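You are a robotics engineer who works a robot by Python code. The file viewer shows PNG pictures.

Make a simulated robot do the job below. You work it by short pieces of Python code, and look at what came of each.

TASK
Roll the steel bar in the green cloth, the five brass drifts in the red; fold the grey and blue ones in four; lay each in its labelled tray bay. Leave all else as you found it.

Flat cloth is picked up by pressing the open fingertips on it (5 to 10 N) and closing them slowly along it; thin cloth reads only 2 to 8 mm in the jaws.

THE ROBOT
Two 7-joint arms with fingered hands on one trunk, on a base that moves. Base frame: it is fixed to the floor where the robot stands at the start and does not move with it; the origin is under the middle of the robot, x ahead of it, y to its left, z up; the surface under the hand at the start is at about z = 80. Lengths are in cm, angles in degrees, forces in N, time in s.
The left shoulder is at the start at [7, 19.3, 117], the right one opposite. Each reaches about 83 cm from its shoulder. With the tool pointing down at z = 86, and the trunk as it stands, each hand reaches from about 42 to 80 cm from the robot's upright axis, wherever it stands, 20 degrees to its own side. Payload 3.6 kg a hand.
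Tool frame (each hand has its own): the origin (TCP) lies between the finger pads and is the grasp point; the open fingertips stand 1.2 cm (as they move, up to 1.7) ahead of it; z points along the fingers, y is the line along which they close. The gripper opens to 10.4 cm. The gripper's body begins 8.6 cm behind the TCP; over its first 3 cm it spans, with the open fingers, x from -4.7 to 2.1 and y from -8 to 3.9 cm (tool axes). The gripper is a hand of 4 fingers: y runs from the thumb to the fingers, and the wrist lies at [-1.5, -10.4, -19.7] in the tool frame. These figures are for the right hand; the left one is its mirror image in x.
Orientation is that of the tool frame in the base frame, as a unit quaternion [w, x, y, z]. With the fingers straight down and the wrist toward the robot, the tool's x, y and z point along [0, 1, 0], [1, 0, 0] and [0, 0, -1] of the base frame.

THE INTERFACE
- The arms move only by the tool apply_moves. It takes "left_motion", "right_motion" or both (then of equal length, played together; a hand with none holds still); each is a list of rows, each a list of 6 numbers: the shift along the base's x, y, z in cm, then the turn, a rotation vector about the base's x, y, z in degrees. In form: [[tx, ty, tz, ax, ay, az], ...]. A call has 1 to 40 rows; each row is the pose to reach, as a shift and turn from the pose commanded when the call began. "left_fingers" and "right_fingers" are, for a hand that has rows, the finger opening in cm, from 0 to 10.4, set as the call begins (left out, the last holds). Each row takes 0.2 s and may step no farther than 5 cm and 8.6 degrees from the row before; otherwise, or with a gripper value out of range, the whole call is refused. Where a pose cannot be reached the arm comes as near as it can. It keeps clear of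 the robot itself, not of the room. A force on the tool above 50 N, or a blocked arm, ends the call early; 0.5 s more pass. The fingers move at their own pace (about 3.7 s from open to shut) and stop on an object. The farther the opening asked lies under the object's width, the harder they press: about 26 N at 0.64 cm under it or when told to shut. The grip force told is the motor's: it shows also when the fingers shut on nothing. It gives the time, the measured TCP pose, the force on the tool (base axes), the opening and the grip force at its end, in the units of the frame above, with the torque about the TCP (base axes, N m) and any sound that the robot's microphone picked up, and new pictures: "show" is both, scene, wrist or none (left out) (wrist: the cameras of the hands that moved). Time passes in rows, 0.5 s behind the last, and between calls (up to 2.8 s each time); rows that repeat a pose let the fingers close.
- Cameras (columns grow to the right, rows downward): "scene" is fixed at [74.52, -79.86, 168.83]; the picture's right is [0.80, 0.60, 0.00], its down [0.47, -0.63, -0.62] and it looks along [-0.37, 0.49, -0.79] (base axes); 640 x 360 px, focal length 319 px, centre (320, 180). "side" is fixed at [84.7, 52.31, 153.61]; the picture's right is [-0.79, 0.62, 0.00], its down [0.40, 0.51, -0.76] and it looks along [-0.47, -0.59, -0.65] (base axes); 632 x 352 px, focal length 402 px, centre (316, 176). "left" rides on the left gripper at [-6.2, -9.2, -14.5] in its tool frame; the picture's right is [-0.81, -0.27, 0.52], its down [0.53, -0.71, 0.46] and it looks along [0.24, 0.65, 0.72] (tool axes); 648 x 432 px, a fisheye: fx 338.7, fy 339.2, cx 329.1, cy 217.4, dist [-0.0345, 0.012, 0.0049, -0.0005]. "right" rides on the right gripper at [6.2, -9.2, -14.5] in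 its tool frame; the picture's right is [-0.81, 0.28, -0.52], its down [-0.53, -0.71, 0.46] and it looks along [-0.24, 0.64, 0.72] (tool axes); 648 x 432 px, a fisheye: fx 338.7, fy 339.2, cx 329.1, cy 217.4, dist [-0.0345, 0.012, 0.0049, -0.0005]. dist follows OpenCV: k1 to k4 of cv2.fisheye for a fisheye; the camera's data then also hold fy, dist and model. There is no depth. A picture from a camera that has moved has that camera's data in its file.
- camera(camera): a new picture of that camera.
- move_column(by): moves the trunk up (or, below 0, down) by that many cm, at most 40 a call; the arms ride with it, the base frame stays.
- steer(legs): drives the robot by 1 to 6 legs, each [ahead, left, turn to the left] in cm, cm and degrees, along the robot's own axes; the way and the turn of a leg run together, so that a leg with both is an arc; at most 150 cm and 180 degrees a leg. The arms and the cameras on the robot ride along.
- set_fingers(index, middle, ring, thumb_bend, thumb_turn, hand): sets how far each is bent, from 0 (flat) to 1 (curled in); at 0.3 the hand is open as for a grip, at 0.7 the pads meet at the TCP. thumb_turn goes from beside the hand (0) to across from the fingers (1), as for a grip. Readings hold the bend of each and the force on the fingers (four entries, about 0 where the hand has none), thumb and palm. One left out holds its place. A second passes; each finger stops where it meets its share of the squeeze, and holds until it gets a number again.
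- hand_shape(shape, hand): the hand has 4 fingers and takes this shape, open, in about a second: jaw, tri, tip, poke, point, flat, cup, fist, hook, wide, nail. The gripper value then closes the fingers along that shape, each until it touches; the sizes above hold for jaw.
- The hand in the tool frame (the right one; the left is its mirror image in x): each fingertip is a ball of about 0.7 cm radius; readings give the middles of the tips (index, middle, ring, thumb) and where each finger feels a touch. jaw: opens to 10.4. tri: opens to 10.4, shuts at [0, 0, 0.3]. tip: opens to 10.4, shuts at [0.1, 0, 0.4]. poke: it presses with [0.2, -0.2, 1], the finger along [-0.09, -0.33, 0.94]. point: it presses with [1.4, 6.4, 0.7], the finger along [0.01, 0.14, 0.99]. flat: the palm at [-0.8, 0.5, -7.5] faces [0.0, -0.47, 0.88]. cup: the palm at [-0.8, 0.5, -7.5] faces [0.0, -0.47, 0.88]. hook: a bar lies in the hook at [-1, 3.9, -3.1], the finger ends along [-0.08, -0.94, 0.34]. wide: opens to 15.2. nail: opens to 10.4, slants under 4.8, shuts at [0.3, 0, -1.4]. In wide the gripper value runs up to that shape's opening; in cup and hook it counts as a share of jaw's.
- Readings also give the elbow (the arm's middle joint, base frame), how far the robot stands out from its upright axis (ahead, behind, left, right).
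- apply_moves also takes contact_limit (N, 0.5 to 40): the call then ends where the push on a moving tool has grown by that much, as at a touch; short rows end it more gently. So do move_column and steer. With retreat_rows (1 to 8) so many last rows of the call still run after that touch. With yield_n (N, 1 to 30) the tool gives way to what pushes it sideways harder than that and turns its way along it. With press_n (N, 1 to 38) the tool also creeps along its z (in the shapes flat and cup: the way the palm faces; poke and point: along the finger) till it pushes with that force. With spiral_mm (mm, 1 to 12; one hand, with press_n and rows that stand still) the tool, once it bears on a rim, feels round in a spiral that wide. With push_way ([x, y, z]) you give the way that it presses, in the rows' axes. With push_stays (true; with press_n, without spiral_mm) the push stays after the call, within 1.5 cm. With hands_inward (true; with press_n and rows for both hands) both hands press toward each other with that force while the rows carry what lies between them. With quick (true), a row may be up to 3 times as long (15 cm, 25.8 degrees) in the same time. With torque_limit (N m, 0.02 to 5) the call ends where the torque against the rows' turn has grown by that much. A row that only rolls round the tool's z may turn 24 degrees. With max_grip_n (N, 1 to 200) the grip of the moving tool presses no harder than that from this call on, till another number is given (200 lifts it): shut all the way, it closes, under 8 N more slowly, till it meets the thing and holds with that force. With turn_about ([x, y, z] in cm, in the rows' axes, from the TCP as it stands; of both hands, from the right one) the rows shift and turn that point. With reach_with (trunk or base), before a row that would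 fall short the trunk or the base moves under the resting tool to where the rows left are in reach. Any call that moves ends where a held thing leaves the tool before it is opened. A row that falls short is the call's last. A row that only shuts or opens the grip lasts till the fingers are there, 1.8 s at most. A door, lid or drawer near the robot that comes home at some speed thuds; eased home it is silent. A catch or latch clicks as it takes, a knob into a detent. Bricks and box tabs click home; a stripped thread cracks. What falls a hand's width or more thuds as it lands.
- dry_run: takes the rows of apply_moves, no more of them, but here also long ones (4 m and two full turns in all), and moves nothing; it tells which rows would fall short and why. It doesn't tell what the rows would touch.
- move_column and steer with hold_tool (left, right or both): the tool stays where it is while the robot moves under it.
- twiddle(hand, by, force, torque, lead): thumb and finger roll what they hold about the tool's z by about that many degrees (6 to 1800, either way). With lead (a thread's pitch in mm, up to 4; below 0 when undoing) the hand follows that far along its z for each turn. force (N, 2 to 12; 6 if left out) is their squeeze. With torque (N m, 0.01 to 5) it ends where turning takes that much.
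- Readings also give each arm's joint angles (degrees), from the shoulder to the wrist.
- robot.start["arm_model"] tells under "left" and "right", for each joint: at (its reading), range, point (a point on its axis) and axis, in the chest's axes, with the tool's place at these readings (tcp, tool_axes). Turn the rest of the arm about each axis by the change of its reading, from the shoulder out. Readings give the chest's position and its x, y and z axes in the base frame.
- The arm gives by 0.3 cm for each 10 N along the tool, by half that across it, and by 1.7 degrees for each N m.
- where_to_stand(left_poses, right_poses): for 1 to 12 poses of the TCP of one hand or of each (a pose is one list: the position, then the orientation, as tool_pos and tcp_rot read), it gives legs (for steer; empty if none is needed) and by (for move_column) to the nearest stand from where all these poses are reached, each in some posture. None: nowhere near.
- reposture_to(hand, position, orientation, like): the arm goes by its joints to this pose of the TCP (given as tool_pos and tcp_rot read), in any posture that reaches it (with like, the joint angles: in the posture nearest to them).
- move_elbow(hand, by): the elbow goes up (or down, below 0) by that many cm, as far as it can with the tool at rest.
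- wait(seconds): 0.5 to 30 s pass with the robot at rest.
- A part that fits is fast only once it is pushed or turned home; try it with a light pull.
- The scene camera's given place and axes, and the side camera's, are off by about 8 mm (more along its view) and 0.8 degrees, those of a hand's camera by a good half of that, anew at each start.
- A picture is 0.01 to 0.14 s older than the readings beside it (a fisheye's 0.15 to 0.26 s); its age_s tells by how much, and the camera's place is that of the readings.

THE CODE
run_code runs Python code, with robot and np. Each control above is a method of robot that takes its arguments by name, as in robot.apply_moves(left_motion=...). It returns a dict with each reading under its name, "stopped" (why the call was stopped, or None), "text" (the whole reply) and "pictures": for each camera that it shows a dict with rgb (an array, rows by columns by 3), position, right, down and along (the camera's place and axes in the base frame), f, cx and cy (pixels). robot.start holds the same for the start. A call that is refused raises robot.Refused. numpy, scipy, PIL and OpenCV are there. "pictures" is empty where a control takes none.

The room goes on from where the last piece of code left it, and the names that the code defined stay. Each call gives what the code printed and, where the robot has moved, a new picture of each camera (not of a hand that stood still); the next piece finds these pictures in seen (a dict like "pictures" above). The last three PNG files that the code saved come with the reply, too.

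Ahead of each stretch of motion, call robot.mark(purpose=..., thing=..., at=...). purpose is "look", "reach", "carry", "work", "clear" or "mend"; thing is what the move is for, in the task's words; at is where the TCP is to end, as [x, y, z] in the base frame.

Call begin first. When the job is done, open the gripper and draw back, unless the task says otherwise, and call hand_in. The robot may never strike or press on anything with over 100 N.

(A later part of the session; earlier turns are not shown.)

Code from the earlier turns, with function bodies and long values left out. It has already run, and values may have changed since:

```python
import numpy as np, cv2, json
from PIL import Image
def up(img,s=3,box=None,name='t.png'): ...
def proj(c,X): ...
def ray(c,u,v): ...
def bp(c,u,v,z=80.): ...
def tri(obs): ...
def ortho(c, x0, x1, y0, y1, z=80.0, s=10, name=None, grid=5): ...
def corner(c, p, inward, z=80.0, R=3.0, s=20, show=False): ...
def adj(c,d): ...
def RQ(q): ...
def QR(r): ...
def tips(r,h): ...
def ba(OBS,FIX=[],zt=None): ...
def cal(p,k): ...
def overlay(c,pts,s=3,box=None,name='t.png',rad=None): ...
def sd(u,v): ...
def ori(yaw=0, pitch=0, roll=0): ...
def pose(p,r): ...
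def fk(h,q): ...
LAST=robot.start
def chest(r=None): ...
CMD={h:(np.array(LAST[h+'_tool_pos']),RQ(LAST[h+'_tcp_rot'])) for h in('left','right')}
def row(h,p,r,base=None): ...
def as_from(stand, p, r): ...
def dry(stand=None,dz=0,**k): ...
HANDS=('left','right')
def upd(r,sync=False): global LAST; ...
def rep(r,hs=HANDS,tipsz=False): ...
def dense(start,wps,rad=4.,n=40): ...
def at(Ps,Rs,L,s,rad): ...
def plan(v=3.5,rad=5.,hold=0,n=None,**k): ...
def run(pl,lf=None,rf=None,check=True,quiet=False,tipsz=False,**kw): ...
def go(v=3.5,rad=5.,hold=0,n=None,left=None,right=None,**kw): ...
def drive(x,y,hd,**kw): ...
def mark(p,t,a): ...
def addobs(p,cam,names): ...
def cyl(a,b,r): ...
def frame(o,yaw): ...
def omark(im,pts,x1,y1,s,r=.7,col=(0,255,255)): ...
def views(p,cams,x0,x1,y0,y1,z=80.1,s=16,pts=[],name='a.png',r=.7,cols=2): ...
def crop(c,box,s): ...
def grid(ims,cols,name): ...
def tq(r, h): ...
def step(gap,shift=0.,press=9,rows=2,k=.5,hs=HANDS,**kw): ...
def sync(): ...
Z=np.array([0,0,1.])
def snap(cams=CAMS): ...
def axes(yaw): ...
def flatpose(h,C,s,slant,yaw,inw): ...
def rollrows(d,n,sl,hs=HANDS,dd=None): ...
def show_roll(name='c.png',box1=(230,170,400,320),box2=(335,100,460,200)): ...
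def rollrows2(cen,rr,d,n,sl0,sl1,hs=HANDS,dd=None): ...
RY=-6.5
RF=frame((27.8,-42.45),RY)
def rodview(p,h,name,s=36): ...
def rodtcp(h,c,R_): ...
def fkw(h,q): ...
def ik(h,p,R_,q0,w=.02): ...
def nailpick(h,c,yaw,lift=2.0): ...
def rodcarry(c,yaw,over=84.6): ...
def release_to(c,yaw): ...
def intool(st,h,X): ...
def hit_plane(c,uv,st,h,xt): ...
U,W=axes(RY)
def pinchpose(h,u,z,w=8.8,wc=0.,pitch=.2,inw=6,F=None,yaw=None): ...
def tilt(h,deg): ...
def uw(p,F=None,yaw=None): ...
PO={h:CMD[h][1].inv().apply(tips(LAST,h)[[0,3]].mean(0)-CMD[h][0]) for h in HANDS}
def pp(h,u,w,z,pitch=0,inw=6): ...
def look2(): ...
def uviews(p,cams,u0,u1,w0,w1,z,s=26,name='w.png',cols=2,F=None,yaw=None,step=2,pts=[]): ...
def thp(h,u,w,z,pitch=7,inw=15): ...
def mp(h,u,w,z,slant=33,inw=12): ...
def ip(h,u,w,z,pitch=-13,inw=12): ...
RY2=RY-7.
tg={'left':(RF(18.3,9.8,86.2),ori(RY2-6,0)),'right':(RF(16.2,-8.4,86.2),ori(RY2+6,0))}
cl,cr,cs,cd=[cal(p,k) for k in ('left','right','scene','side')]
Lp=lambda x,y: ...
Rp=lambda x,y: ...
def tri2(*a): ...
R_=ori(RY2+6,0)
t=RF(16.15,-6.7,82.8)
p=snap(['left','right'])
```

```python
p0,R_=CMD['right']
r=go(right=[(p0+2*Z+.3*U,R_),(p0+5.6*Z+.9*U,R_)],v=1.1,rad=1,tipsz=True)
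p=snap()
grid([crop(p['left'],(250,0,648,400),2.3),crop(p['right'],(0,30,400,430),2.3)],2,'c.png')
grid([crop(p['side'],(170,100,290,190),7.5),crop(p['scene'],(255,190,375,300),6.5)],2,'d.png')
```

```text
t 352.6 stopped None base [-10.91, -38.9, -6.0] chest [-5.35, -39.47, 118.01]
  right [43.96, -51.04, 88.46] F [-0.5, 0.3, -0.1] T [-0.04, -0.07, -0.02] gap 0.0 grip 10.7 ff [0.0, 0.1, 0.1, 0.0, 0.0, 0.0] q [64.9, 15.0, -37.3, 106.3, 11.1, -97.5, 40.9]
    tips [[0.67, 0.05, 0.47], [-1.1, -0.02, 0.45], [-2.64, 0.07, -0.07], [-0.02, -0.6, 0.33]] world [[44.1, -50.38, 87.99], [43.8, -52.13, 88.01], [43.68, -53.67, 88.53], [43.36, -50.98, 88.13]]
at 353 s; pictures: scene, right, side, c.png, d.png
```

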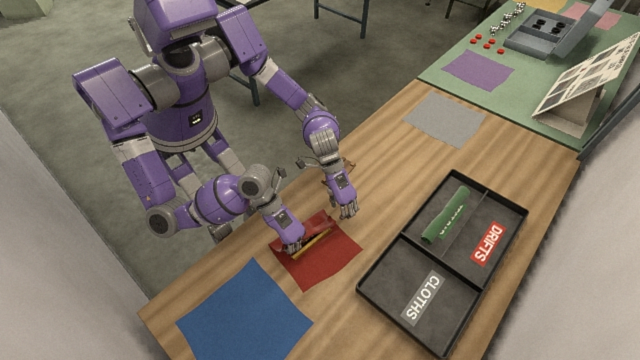

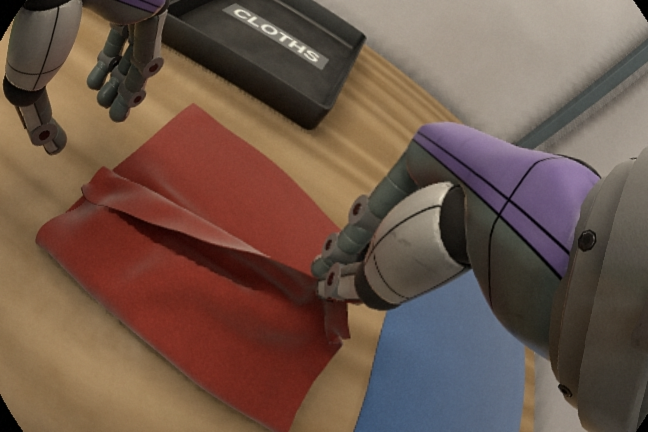

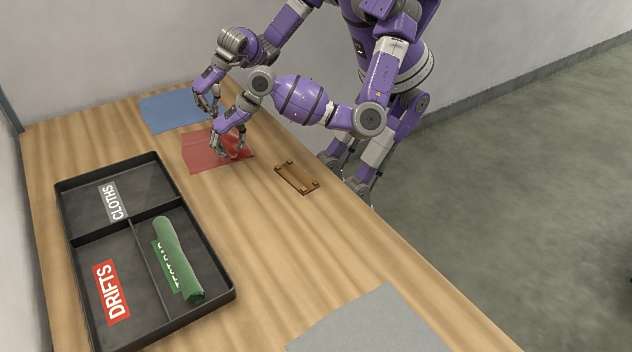

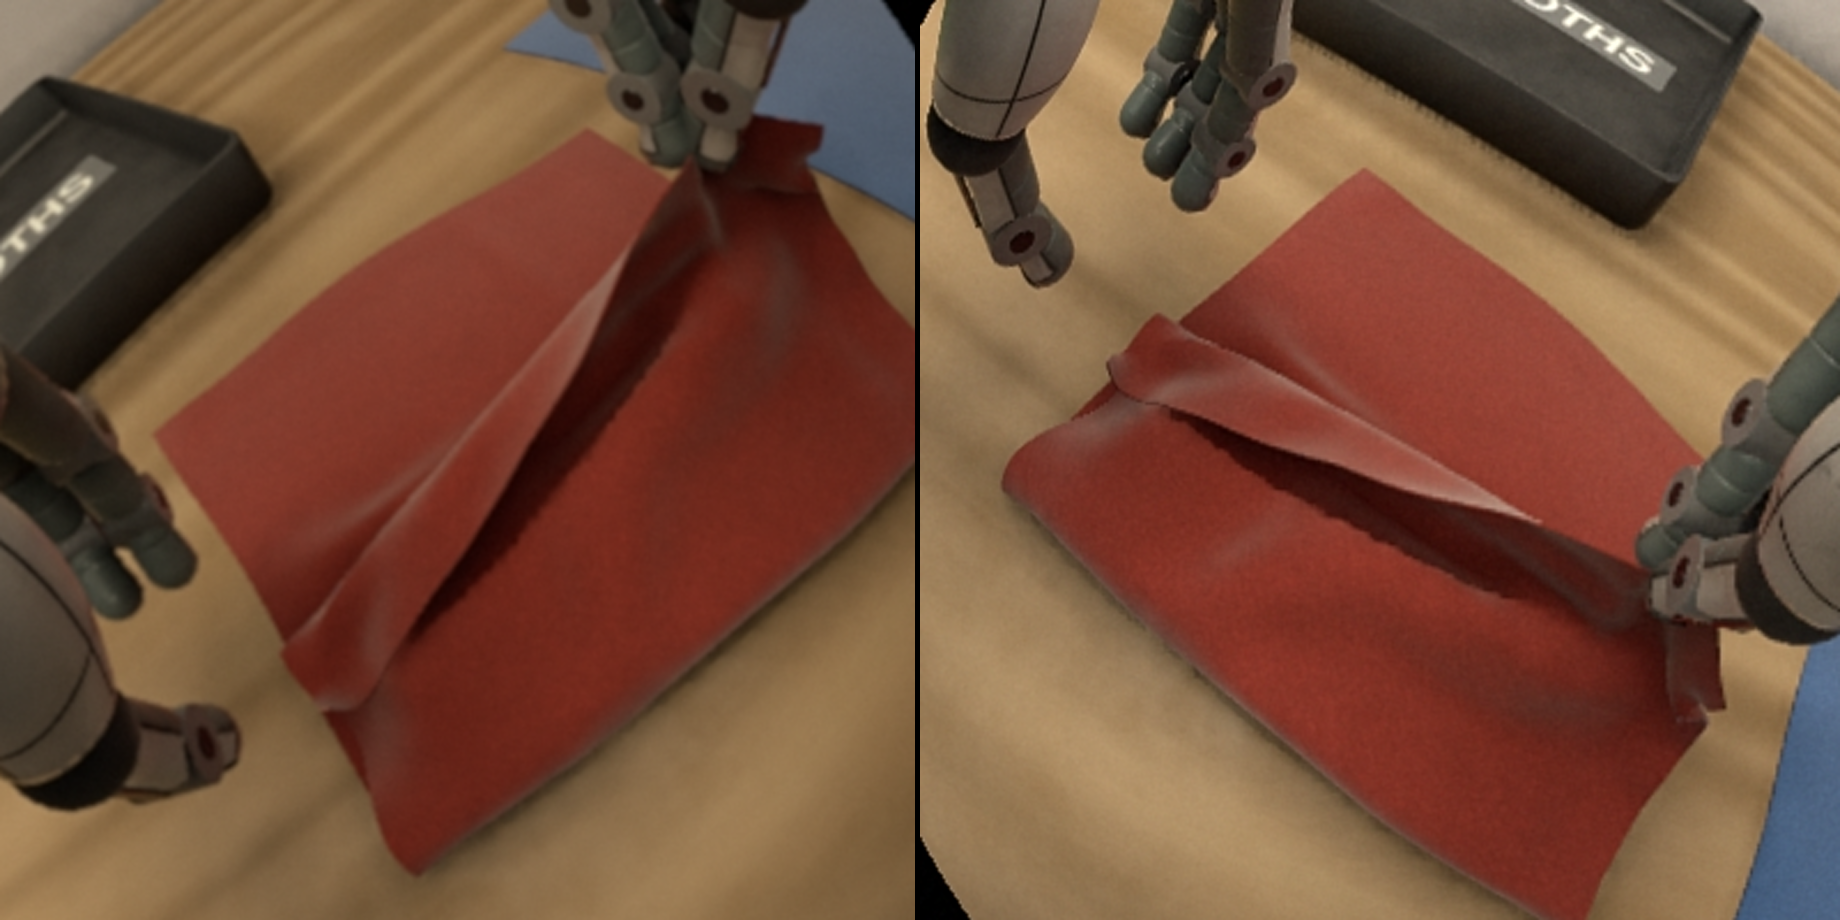

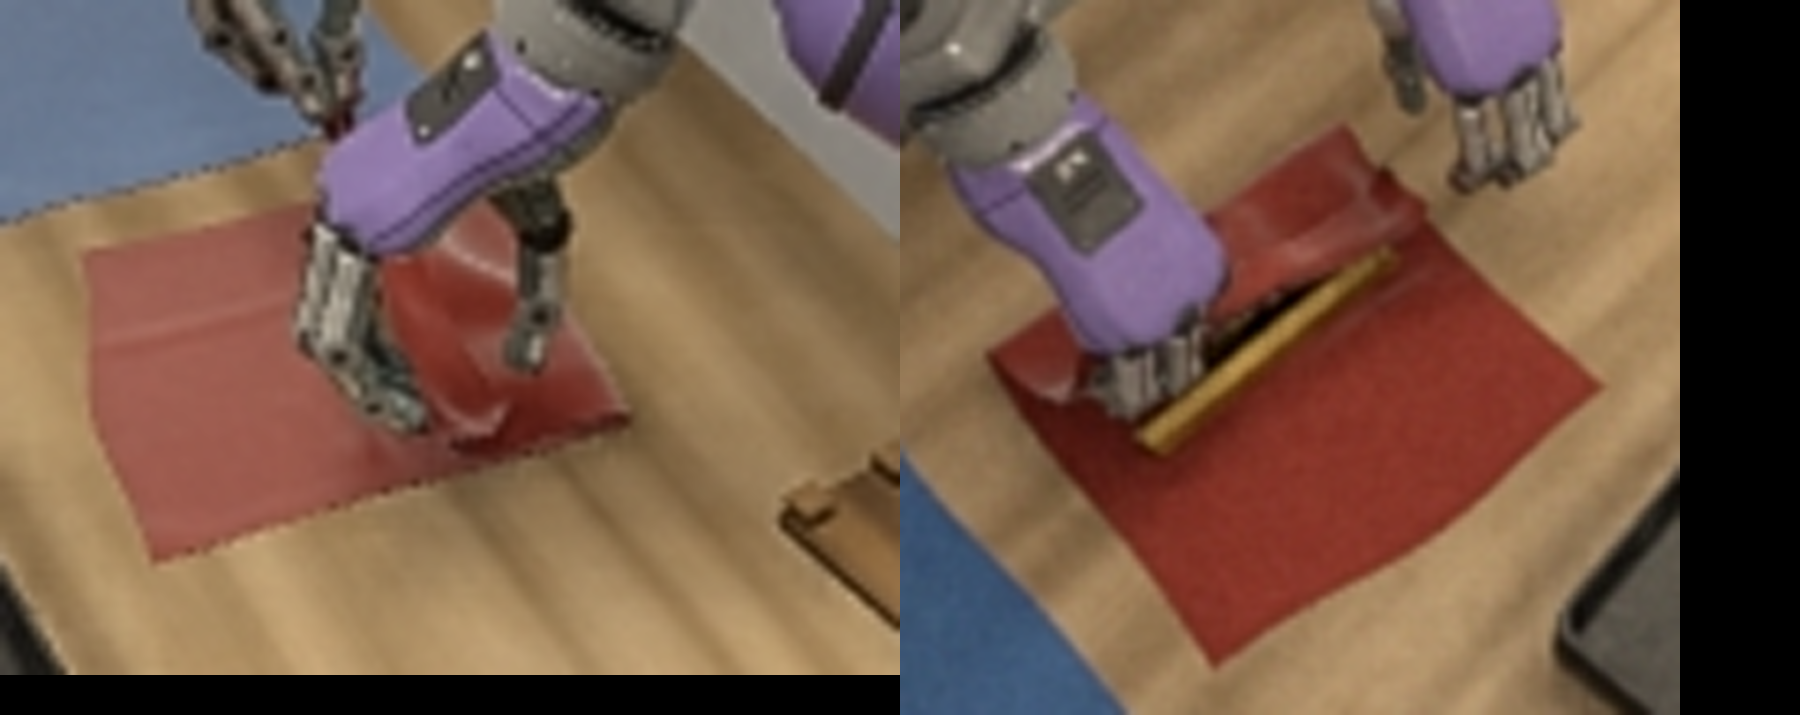

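```python
cl,cr=[cal(p,k) for k in ('left','right')]
Lp=lambda x,y:(250+x/2.3,y/2.3);Rp=lambda x,y:((x-920)/2.3,30+y/2.3)
def curve3(c1,P1,c2,P2,z0=80,z1=90):
    P2=np.array(P2);D=np.vstack([np.linspace(a,b,30) for a,b in zip(P2[:-1],P2[1:])]);out=[]
    for uv in P1:
        zs=np.arange(z0,z1,.05);X=np.array([bp(c1,*uv,z) for z in zs]);q=proj(c2,X)
        d=np.linalg.norm(q[:,None]-D[None],axis=2).min(1);i=d.argmin();ok=zs[d<d[i]+1.5]
        out.append(X[i]);print(uw(X[i]).round(2),'err %.1f'%d[i],'range %.1f-%.1f'%(ok.min(),ok.max()))
    return np.array(out)
E=curve3(cl,[Lp(*q) for q in [(312,700),(345,708),(375,690),(400,650),(430,600),(470,545),(520,470),(565,390),(600,315),(635,240),(670,190)]],cr,[Rp(*q) for q in [(1110,365),(1125,392),(1170,408),(1230,428),(1300,452),(1380,480),(1460,505),(1540,520),(1640,568)]])
```

```text
[16.55  9.47 82.55] err 2.8 range 81.7-83.2
[16.49  9.14 80.9 ] err 1.6 range 80.0-81.7
[15.22  8.01 83.4 ] err 5.9 range 81.0-84.2
[14.37  6.91 86.05] err 3.3 range 84.3-86.5
[13.61  5.94 88.4 ] err 0.2 range 87.1-88.7
[13.07  5.04 89.95] err 0.2 range 88.9-89.9
[13.36  3.65 89.95] err 2.6 range 89.1-89.9
[13.77  2.11 89.95] err 3.4 range 88.8-89.9
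[14.25  0.55 89.95] err 1.8 range 88.8-89.9
[14.77 -1.27 89.95] err 1.9 range 89.4-89.9
[17.54 -6.32 86.1 ] err 6.1 range 85.5-87.8
at 353 s; pictures: none, as the robot has not moved
```

```python
def bpu(c,uv,u):
    d=ray(c,*uv);o=uw(c['position']);dd=np.array([d@U,d@W,d[2]]);return o+dd*(u-o[0])/dd[0]
for q in [(375,690),(400,650),(430,600),(470,545),(520,470),(565,390),(600,315)]: print([bpu(cl,Lp(*q),u).round(1).tolist() for u in (15.5,16,16.5)])
print()
for q in [(1170,408),(1230,428),(1300,452),(1380,480),(1460,505)]: print([bpu(cr,Rp(*q),u).round(1).tolist() for u in (15.5,16,16.5)])
cs=cal(p,'scene');im=crop(p['scene'],(280,205,345,260),16).copy()
for u,col in ((15.5,(0,255,0)),(16,(0,255,255)),(16.5,(255,255,0))):
    for q in [(375,690),(400,650),(430,600),(470,545),(520,470),(565,390),(600,315)]:
        a=bpu(cl,Lp(*q),u);v=proj(cs,RF(*a))[0];cv2.circle(im,(int((v[0]+.5-280)*16),int((v[1]+.5-205)*16)),3,col,-1)
Image.fromarray(im).save('c.png')
```

```text
[[15.5, 8.1, 82.8], [16.0, 8.1, 81.6], [16.5, 8.2, 80.4]]
[[15.5, 7.0, 83.5], [16.0, 7.0, 82.4], [16.5, 7.0, 81.3]]
[[15.5, 5.7, 84.4], [16.0, 5.6, 83.4], [16.5, 5.6, 82.3]]
[[15.5, 4.3, 85.0], [16.0, 4.1, 84.0], [16.5, 3.9, 83.0]]
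[[15.5, 2.5, 85.9], [16.0, 2.2, 84.9], [16.5, 1.9, 83.9]]
[[15.5, 0.7, 86.9], [16.0, 0.4, 86.0], [16.5, -0.0, 85.1]]
[[15.5, -0.7, 87.9], [16.0, -1.1, 87.1], [16.5, -1.6, 86.3]]

[[15.5, 6.3, 84.6], [16.0, 6.7, 83.4], [16.5, 7.1, 82.3]]
[[15.5, 4.3, 85.7], [16.0, 4.6, 84.6], [16.5, 4.9, 83.5]]
[[15.5, 2.4, 86.8], [16.0, 2.6, 85.8], [16.5, 2.7, 84.7]]
[[15.5, 0.4, 87.8], [16.0, 0.5, 86.8], [16.5, 0.5, 85.8]]
[[15.5, -1.3, 88.7], [16.0, -1.3, 87.8], [16.5, -1.4, 86.8]]
at 353 s; pictures: c.png
```

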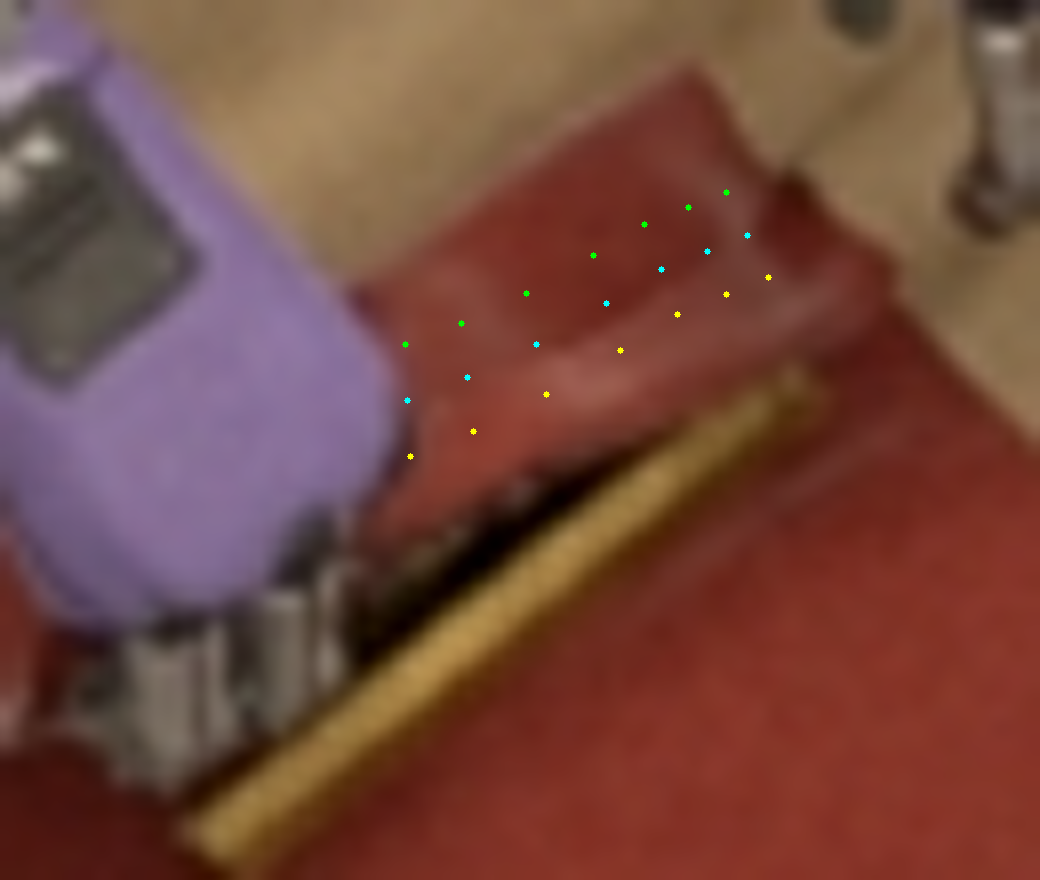

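```python
sync()
TH={h:np.array(LAST[h+'_fingertips'])[3] for h in HANDS}
def thq(h,u,w,z,yaw,pitch=4):
    R_=ori(yaw,pitch);return RF(u,w,z)-R_.apply(TH[h]),R_
pr,_=CMD['right'];Rr=ori(RY2+16,0)
mark('mend','red cloth',thq('left',20.5,11,82.4,RY2-12)[0])
r=go(left=[thq('left',14.2,6,85.5,RY2-14),thq('left',14.4,4.3,83.15,RY2-16),thq('left',17.2,4.2,83.05,RY2-16)],right=[(pr,Rr),(pr+.3*U,Rr),(pr+1.3*U,Rr)],v=1.4,rad=1,tipsz=True)
p=snap()
grid([crop(p['left'],(250,0,648,400),2.3),crop(p['right'],(0,30,400,430),2.3)],2,'c.png')
```

```text
t 355.2 stopped None base [-10.91, -38.9, -6.0] chest [-5.35, -39.46, 118.02]
  left [47.51, -41.36, 83.54] F [0.4, 0.3, 0.2] T [-0.03, 0.06, -0.04] gap 3.28 grip 0.1 ff [0.0, 0.0, 0.1, 0.1, 0.1, 0.1] q [64.5, 19.1, -40.9, 96.4, 25.0, -72.6, 20.6]
    tips [[-0.59, 2.28, 0.46], [1.11, 2.35, 0.34], [2.68, 2.35, -0.02], [-0.04, -2.43, 0.33]] world [[49.24, -43.0, 83.24], [50.12, -41.55, 83.36], [50.86, -40.16, 83.71], [45.39, -40.23, 83.04]]
  right [45.3, -51.2, 88.42] F [-0.5, 0.3, 0.0] T [-0.04, -0.05, -0.04] gap 0.0 grip 10.9 ff [0.0, 0.1, 0.1, 0.0, 0.0, 0.0] q [66.9, 17.6, -36.9, 103.1, 19.6, -90.9, 32.3]
    tips [[0.67, 0.05, 0.47], [-1.1, -0.02, 0.45], [-2.64, 0.07, -0.07], [-0.02, -0.6, 0.33]] world [[45.32, -50.53, 87.95], [45.33, -52.3, 87.97], [45.49, -53.83, 88.49], [44.7, -51.25, 88.09]]
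at 356 s; pictures: scene, right, left, side, c.png
```

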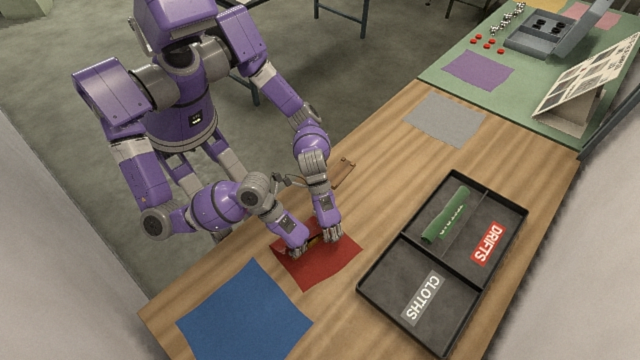

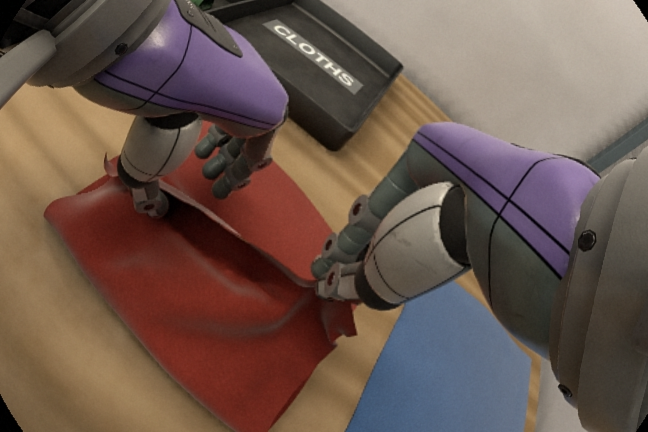

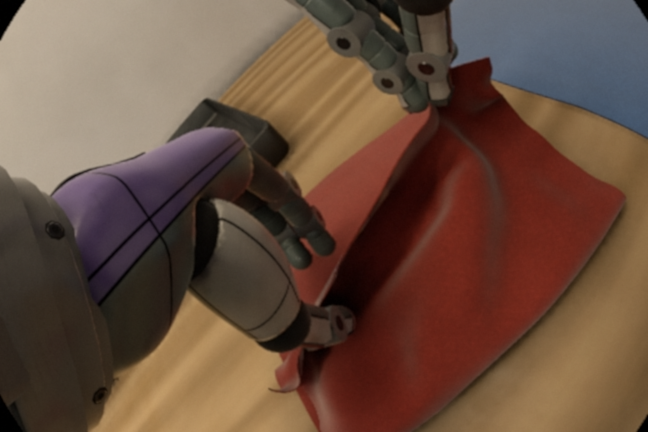

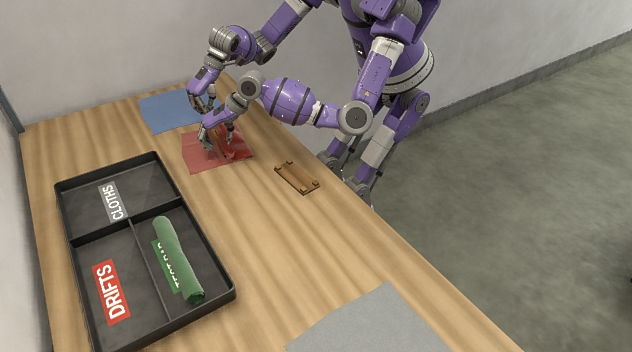

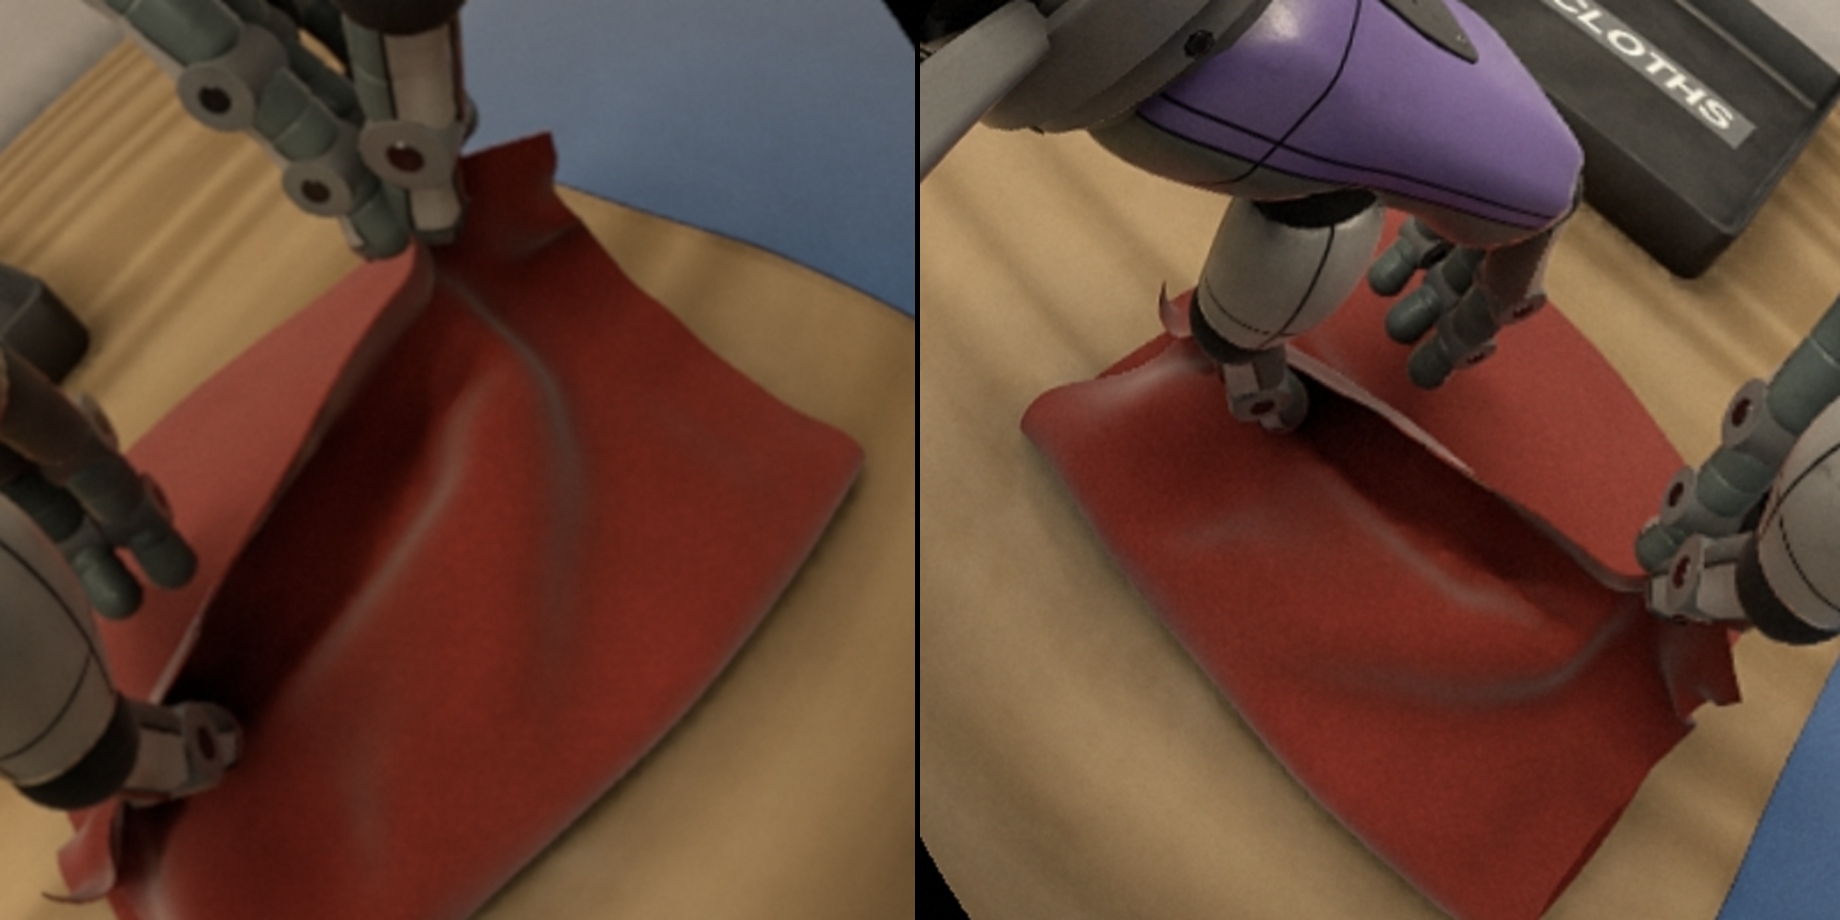

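```python
PO['right']=np.array(LAST['right_fingertips'])[[0,3]].mean(0)
def pq(h,u,w,z,yaw,pitch=0):
    R_=ori(yaw,pitch);return RF(u,w,z)-R_.apply(PO[h]),R_
r=go(left=[thq('left',18.8,6.0,82.75,RY2-14),thq('left',20.2,7.8,82.3,RY2-10),thq('left',21.4,8.6,81.6,RY2-8),thq('left',23.6,8.8,81.3,RY2-6)],
     right=[pq('right',18.8,-6.8,86.8,RY2+13),pq('right',19.8,-6.9,85,RY2+10),pq('right',20.4,-7.0,83,RY2+8),pq('right',20.7,-7.1,81.5,RY2+6)],v=.9,rad=1,tipsz=True)
p=look2()
```

```text
t 358.8 stopped None base [-10.91, -38.9, -6.0] chest [-5.36, -39.46, 118.02]
  left [54.52, -37.1, 81.8] F [0.4, 0.5, 0.2] T [-0.06, 0.06, -0.05] gap 3.28 grip 0.0 ff [0.0, 0.0, 0.0, 0.0, 0.0, 0.0] q [69.0, 17.1, -37.6, 80.0, 23.3, -66.1, 20.3]
    tips [[-0.59, 2.28, 0.46], [1.11, 2.35, 0.34], [2.68, 2.35, -0.02], [-0.04, -2.43, 0.33]] world [[56.49, -38.43, 81.49], [57.12, -36.85, 81.61], [57.63, -35.36, 81.97], [52.24, -36.33, 81.31]]
  right [47.82, -52.15, 81.88] F [-0.7, 0.5, 0.2] T [-0.05, -0.04, -0.02] gap 0.0 grip 10.8 ff [0.0, 0.1, 0.1, 0.0, 0.0, 0.0] q [63.7, 14.4, -38.2, 91.7, 10.1, -82.3, 39.1]
    tips [[0.67, 0.05, 0.47], [-1.1, -0.02, 0.45], [-2.64, 0.07, -0.07], [-0.02, -0.6, 0.33]] world [[47.95, -51.49, 81.41], [47.66, -53.24, 81.43], [47.55, -54.78, 81.94], [47.22, -52.09, 81.55]]
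at 359 s; pictures: scene, right, left, side, c.png, d.png
```

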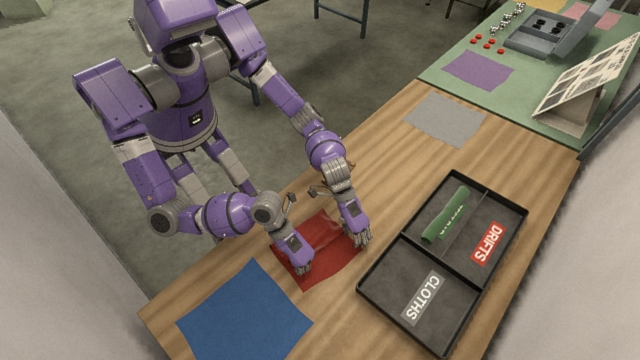

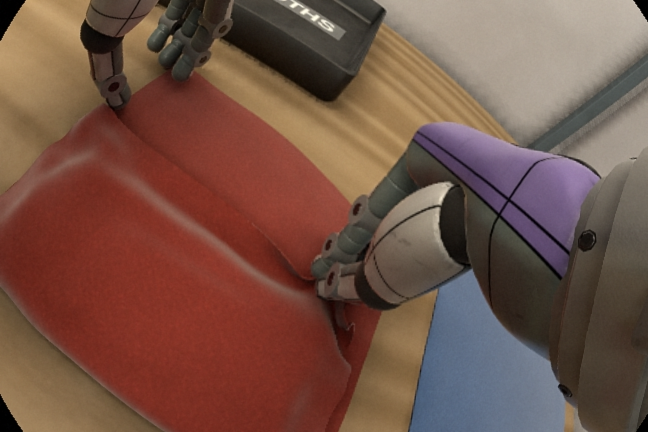

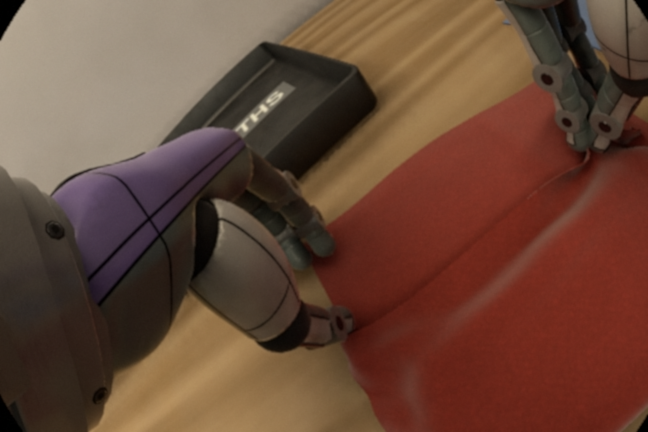

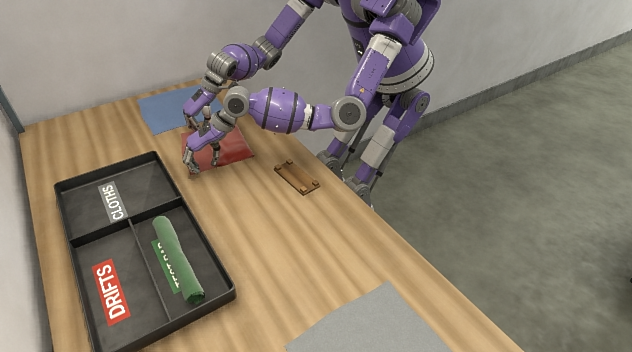

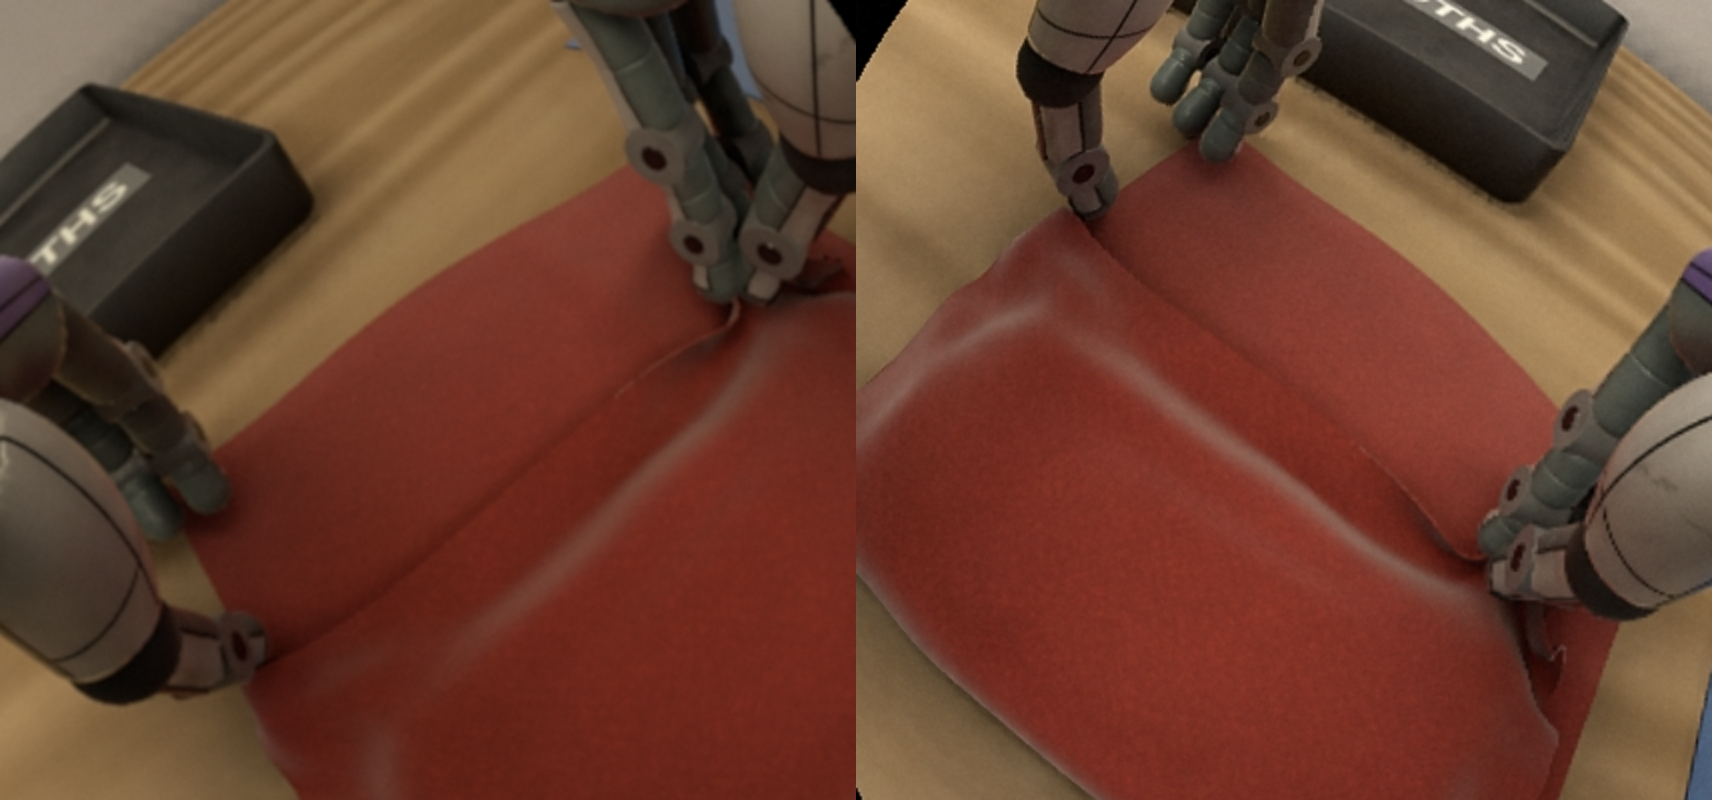

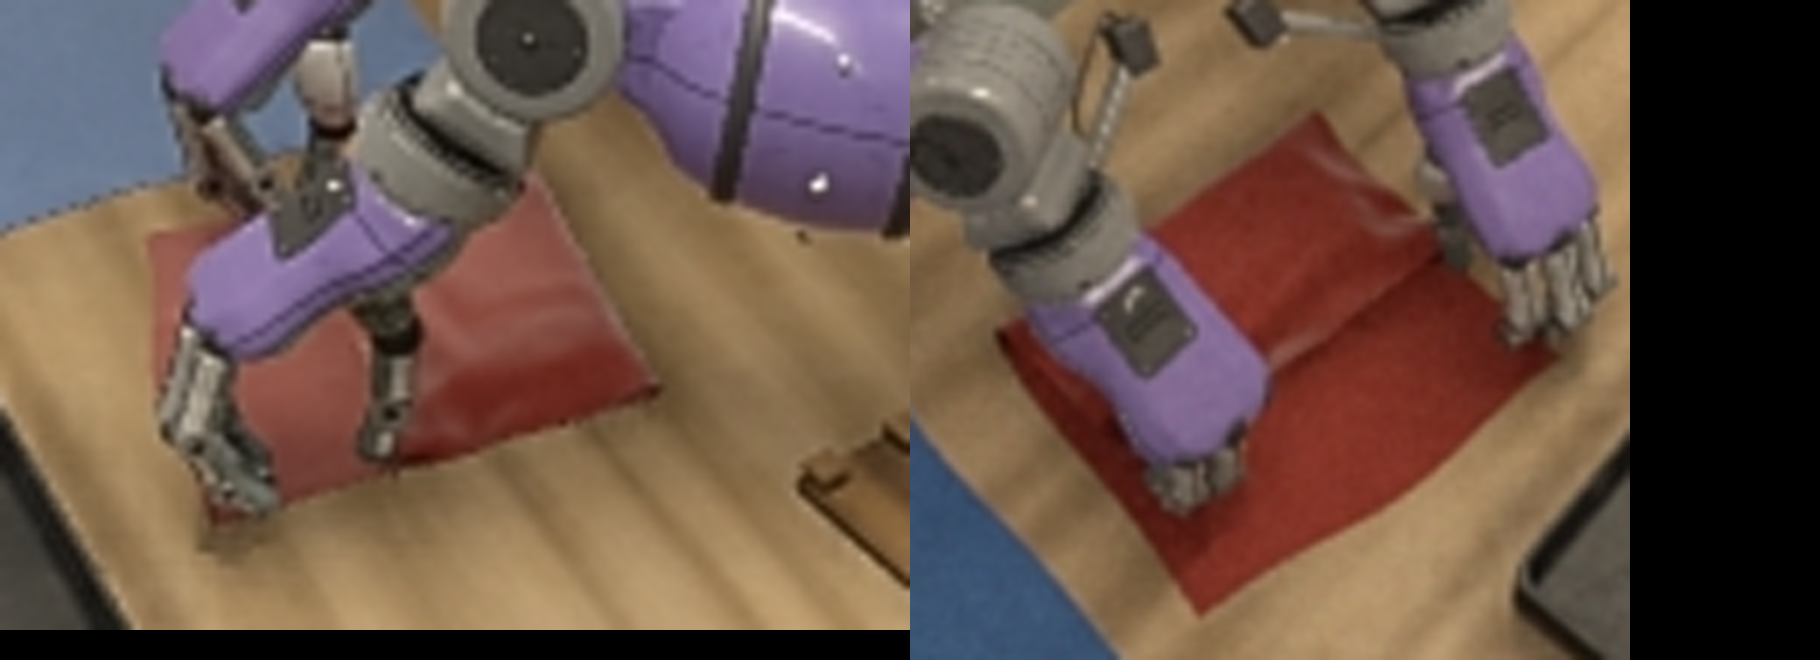

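```python
o2=RF(10.6,0,0);RF2=frame(o2[:2],RY2);U2,W2=axes(RY2)
uv2=lambda p:uw(p,RF2,RY2)
for n,q in (('far L',RF(30.8,8.6,80)),('far R',RF(27.0,-12.5,80)),('D',RF(18.7,5,80)),('D',RF(17.4,-5,80))): print(n,uv2(q).round(2))
mark('reach','red cloth',RF2(15.5,-8.4,81.2))
pr,Rr=CMD['right'];pl_,Rl=CMD['left']
r=go(right=[(pr+U2*.8+.1*Z,Rr),(pr+U2*2.6+.1*Z,Rr),(RF2(15.2,-8.5,82.0),ori(RY2+7,0))],left=[(pl_+.4*Z,Rl),(RF2(16.2,8.8,82.2),ori(RY2-7,0)),(RF2(16.2,8.5,82.0),ori(RY2-7,0))],n=8,rad=.8,lf=3.9,rf=3.9,tipsz=True)
p=snap()
uviews(p,['left','right','scene','side'],-2,22,-14,14,80.15,s=26,F=RF2,yaw=RY2,pts=np.vstack([tips(LAST,h)[[0,1,3]] for h in HANDS]))
```

```text
far L [19. 11. 80.]
far R [ 17.8  -10.41  80.  ]
D [ 7.43  5.95 80.  ]
D [ 7.36 -4.13 80.  ]
t 360.8 stopped None base [-10.91, -38.9, -6.0] chest [-5.36, -39.46, 118.02]
  left [56.07, -39.16, 82.04] F [0.4, 0.3, 0.2] T [-0.04, 0.06, -0.03] gap 3.82 grip 0.1 ff [0.0, 0.0, 0.1, 0.0, 0.0, 0.0] q [74.8, 12.1, -38.7, 69.9, 25.2, -67.0, 17.4]
    tips [[-0.65, 2.67, 0.38], [1.06, 2.63, 0.43], [2.66, 2.62, 0.02], [0.04, -2.71, 0.34]] world [[58.34, -40.71, 81.67], [58.91, -39.09, 81.62], [59.46, -37.59, 82.02], [53.55, -38.17, 81.69]]
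  right [51.12, -55.48, 81.94] F [-0.3, 0.3, 0.0] T [-0.05, -0.03, -0.03] gap 3.89 grip 0.1 ff [0.0, 0.0, 0.0, 0.0, 0.0, 0.0] q [67.7, 15.3, -35.7, 83.1, 14.4, -76.9, 33.3]
    tips [[0.64, 2.68, 0.4], [-1.09, 2.57, 0.44], [-2.69, 2.71, -0.01], [0.0, -2.83, 0.32]] world [[53.85, -55.14, 81.53], [53.55, -56.85, 81.49], [53.52, -58.45, 81.93], [48.31, -55.17, 81.63]]
at 361 s; pictures: scene, right, left, side, w.png
```

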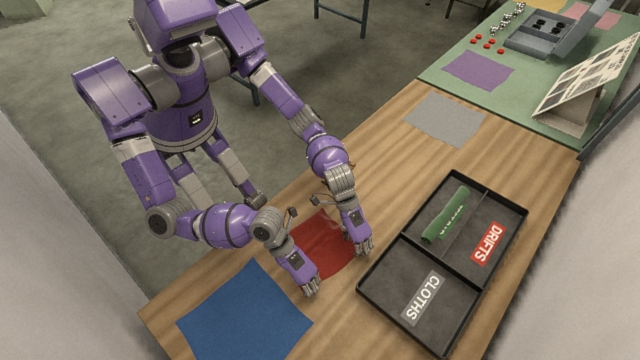

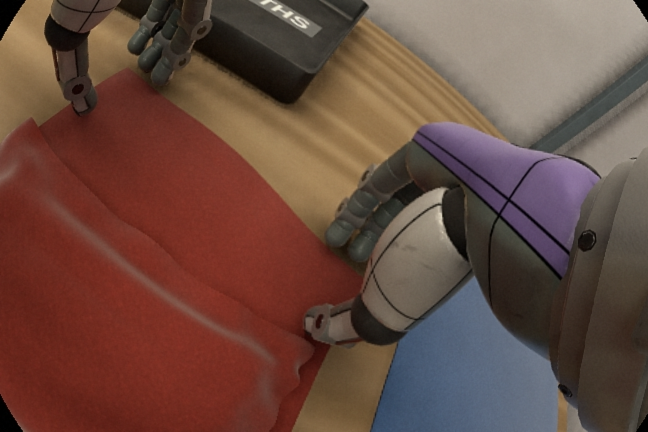

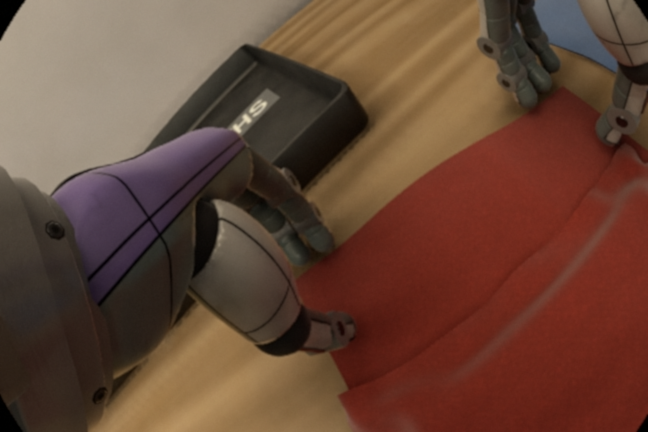

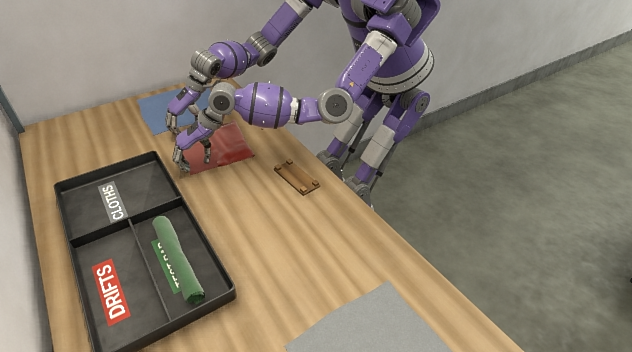

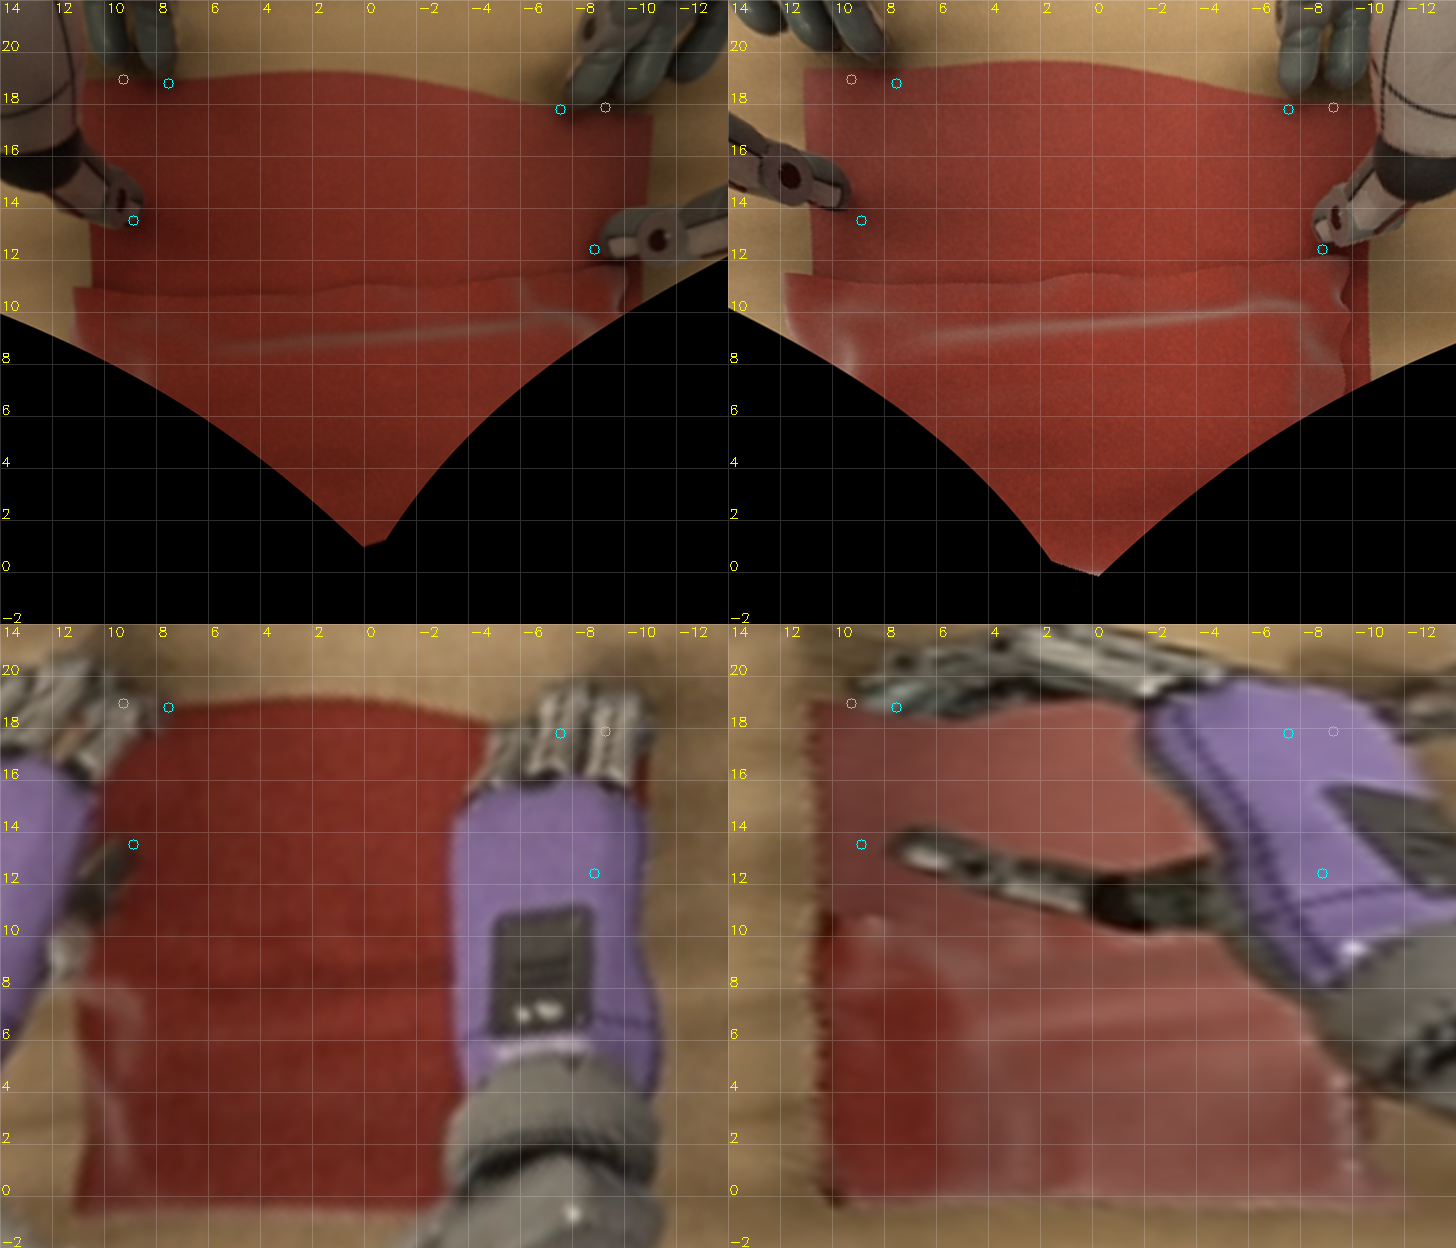

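```python
mark('work','red cloth',RF2(14.7,-8.4,81.2))
tg={'left':(RF2(15.8,8.5,81.3),ori(RY2-7,-.5)),'right':(RF2(14.75,-8.4,81.3),ori(RY2+7,-.8))}
r=go(**{h:[tg[h]] for h in HANDS},n=3,quiet=True)
r=go(**{h:[(tg[h][0]-.07*Z,tg[h][1])] for h in HANDS},n=1,hold=4,press_n=7,check=False,tipsz=True)
def bal(r,h):
    b={'left':.04,'right':-.045}[h];T=np.array(r[h+'_fingertips']);P=r[h+'_contact_force'][2];yf=T[:2,1].mean();yt=-T[3,1]
    th=((tq(r,h)-b)*100+P*yf)/(yf+yt);return round(th,1),round(P-th,1)
print([bal(r,h) for h in HANDS])
```

```text
t 363.3 stopped None base [-10.91, -38.9, -6.0] chest [-5.48, -39.44, 118.03]
  left [55.75, -39.07, 81.16] F [0.3, 1.2, 7.2] T [-0.06, -0.05, -0.02] gap 3.96 grip 0.1 ff [0.0, 0.1, 0.1, 0.0, 0.0, 0.1] q [74.0, 12.1, -38.7, 69.3, 25.1, -66.1, 17.3]
    tips [[-0.66, 2.57, 0.41], [1.06, 2.63, 0.43], [2.66, 2.62, 0.02], [0.06, -2.77, 0.33]] world [[57.93, -40.59, 80.75], [58.58, -38.99, 80.72], [59.13, -37.49, 81.12], [53.17, -38.05, 80.83]]
  right [50.76, -55.27, 81.26] F [-0.2, 0.1, 7.9] T [-0.08, -0.25, -0.03] gap 3.92 grip 0.1 ff [0.2, 0.1, 0.1, 0.1, 0.0, 0.0] q [66.9, 15.1, -35.9, 82.9, 13.9, -76.4, 33.5]
    tips [[0.61, 2.71, 0.4], [-1.09, 2.57, 0.44], [-2.69, 2.71, -0.01], [0.0, -2.83, 0.32]] world [[53.52, -54.96, 80.84], [53.19, -56.64, 80.8], [53.16, -58.24, 81.25], [47.95, -54.96, 80.96]]
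[(np.float64(1.5), np.float64(5.7)), (np.float64(-0.1), np.float64(8.0))]
at 363 s; pictures: scene, right, left, side
```

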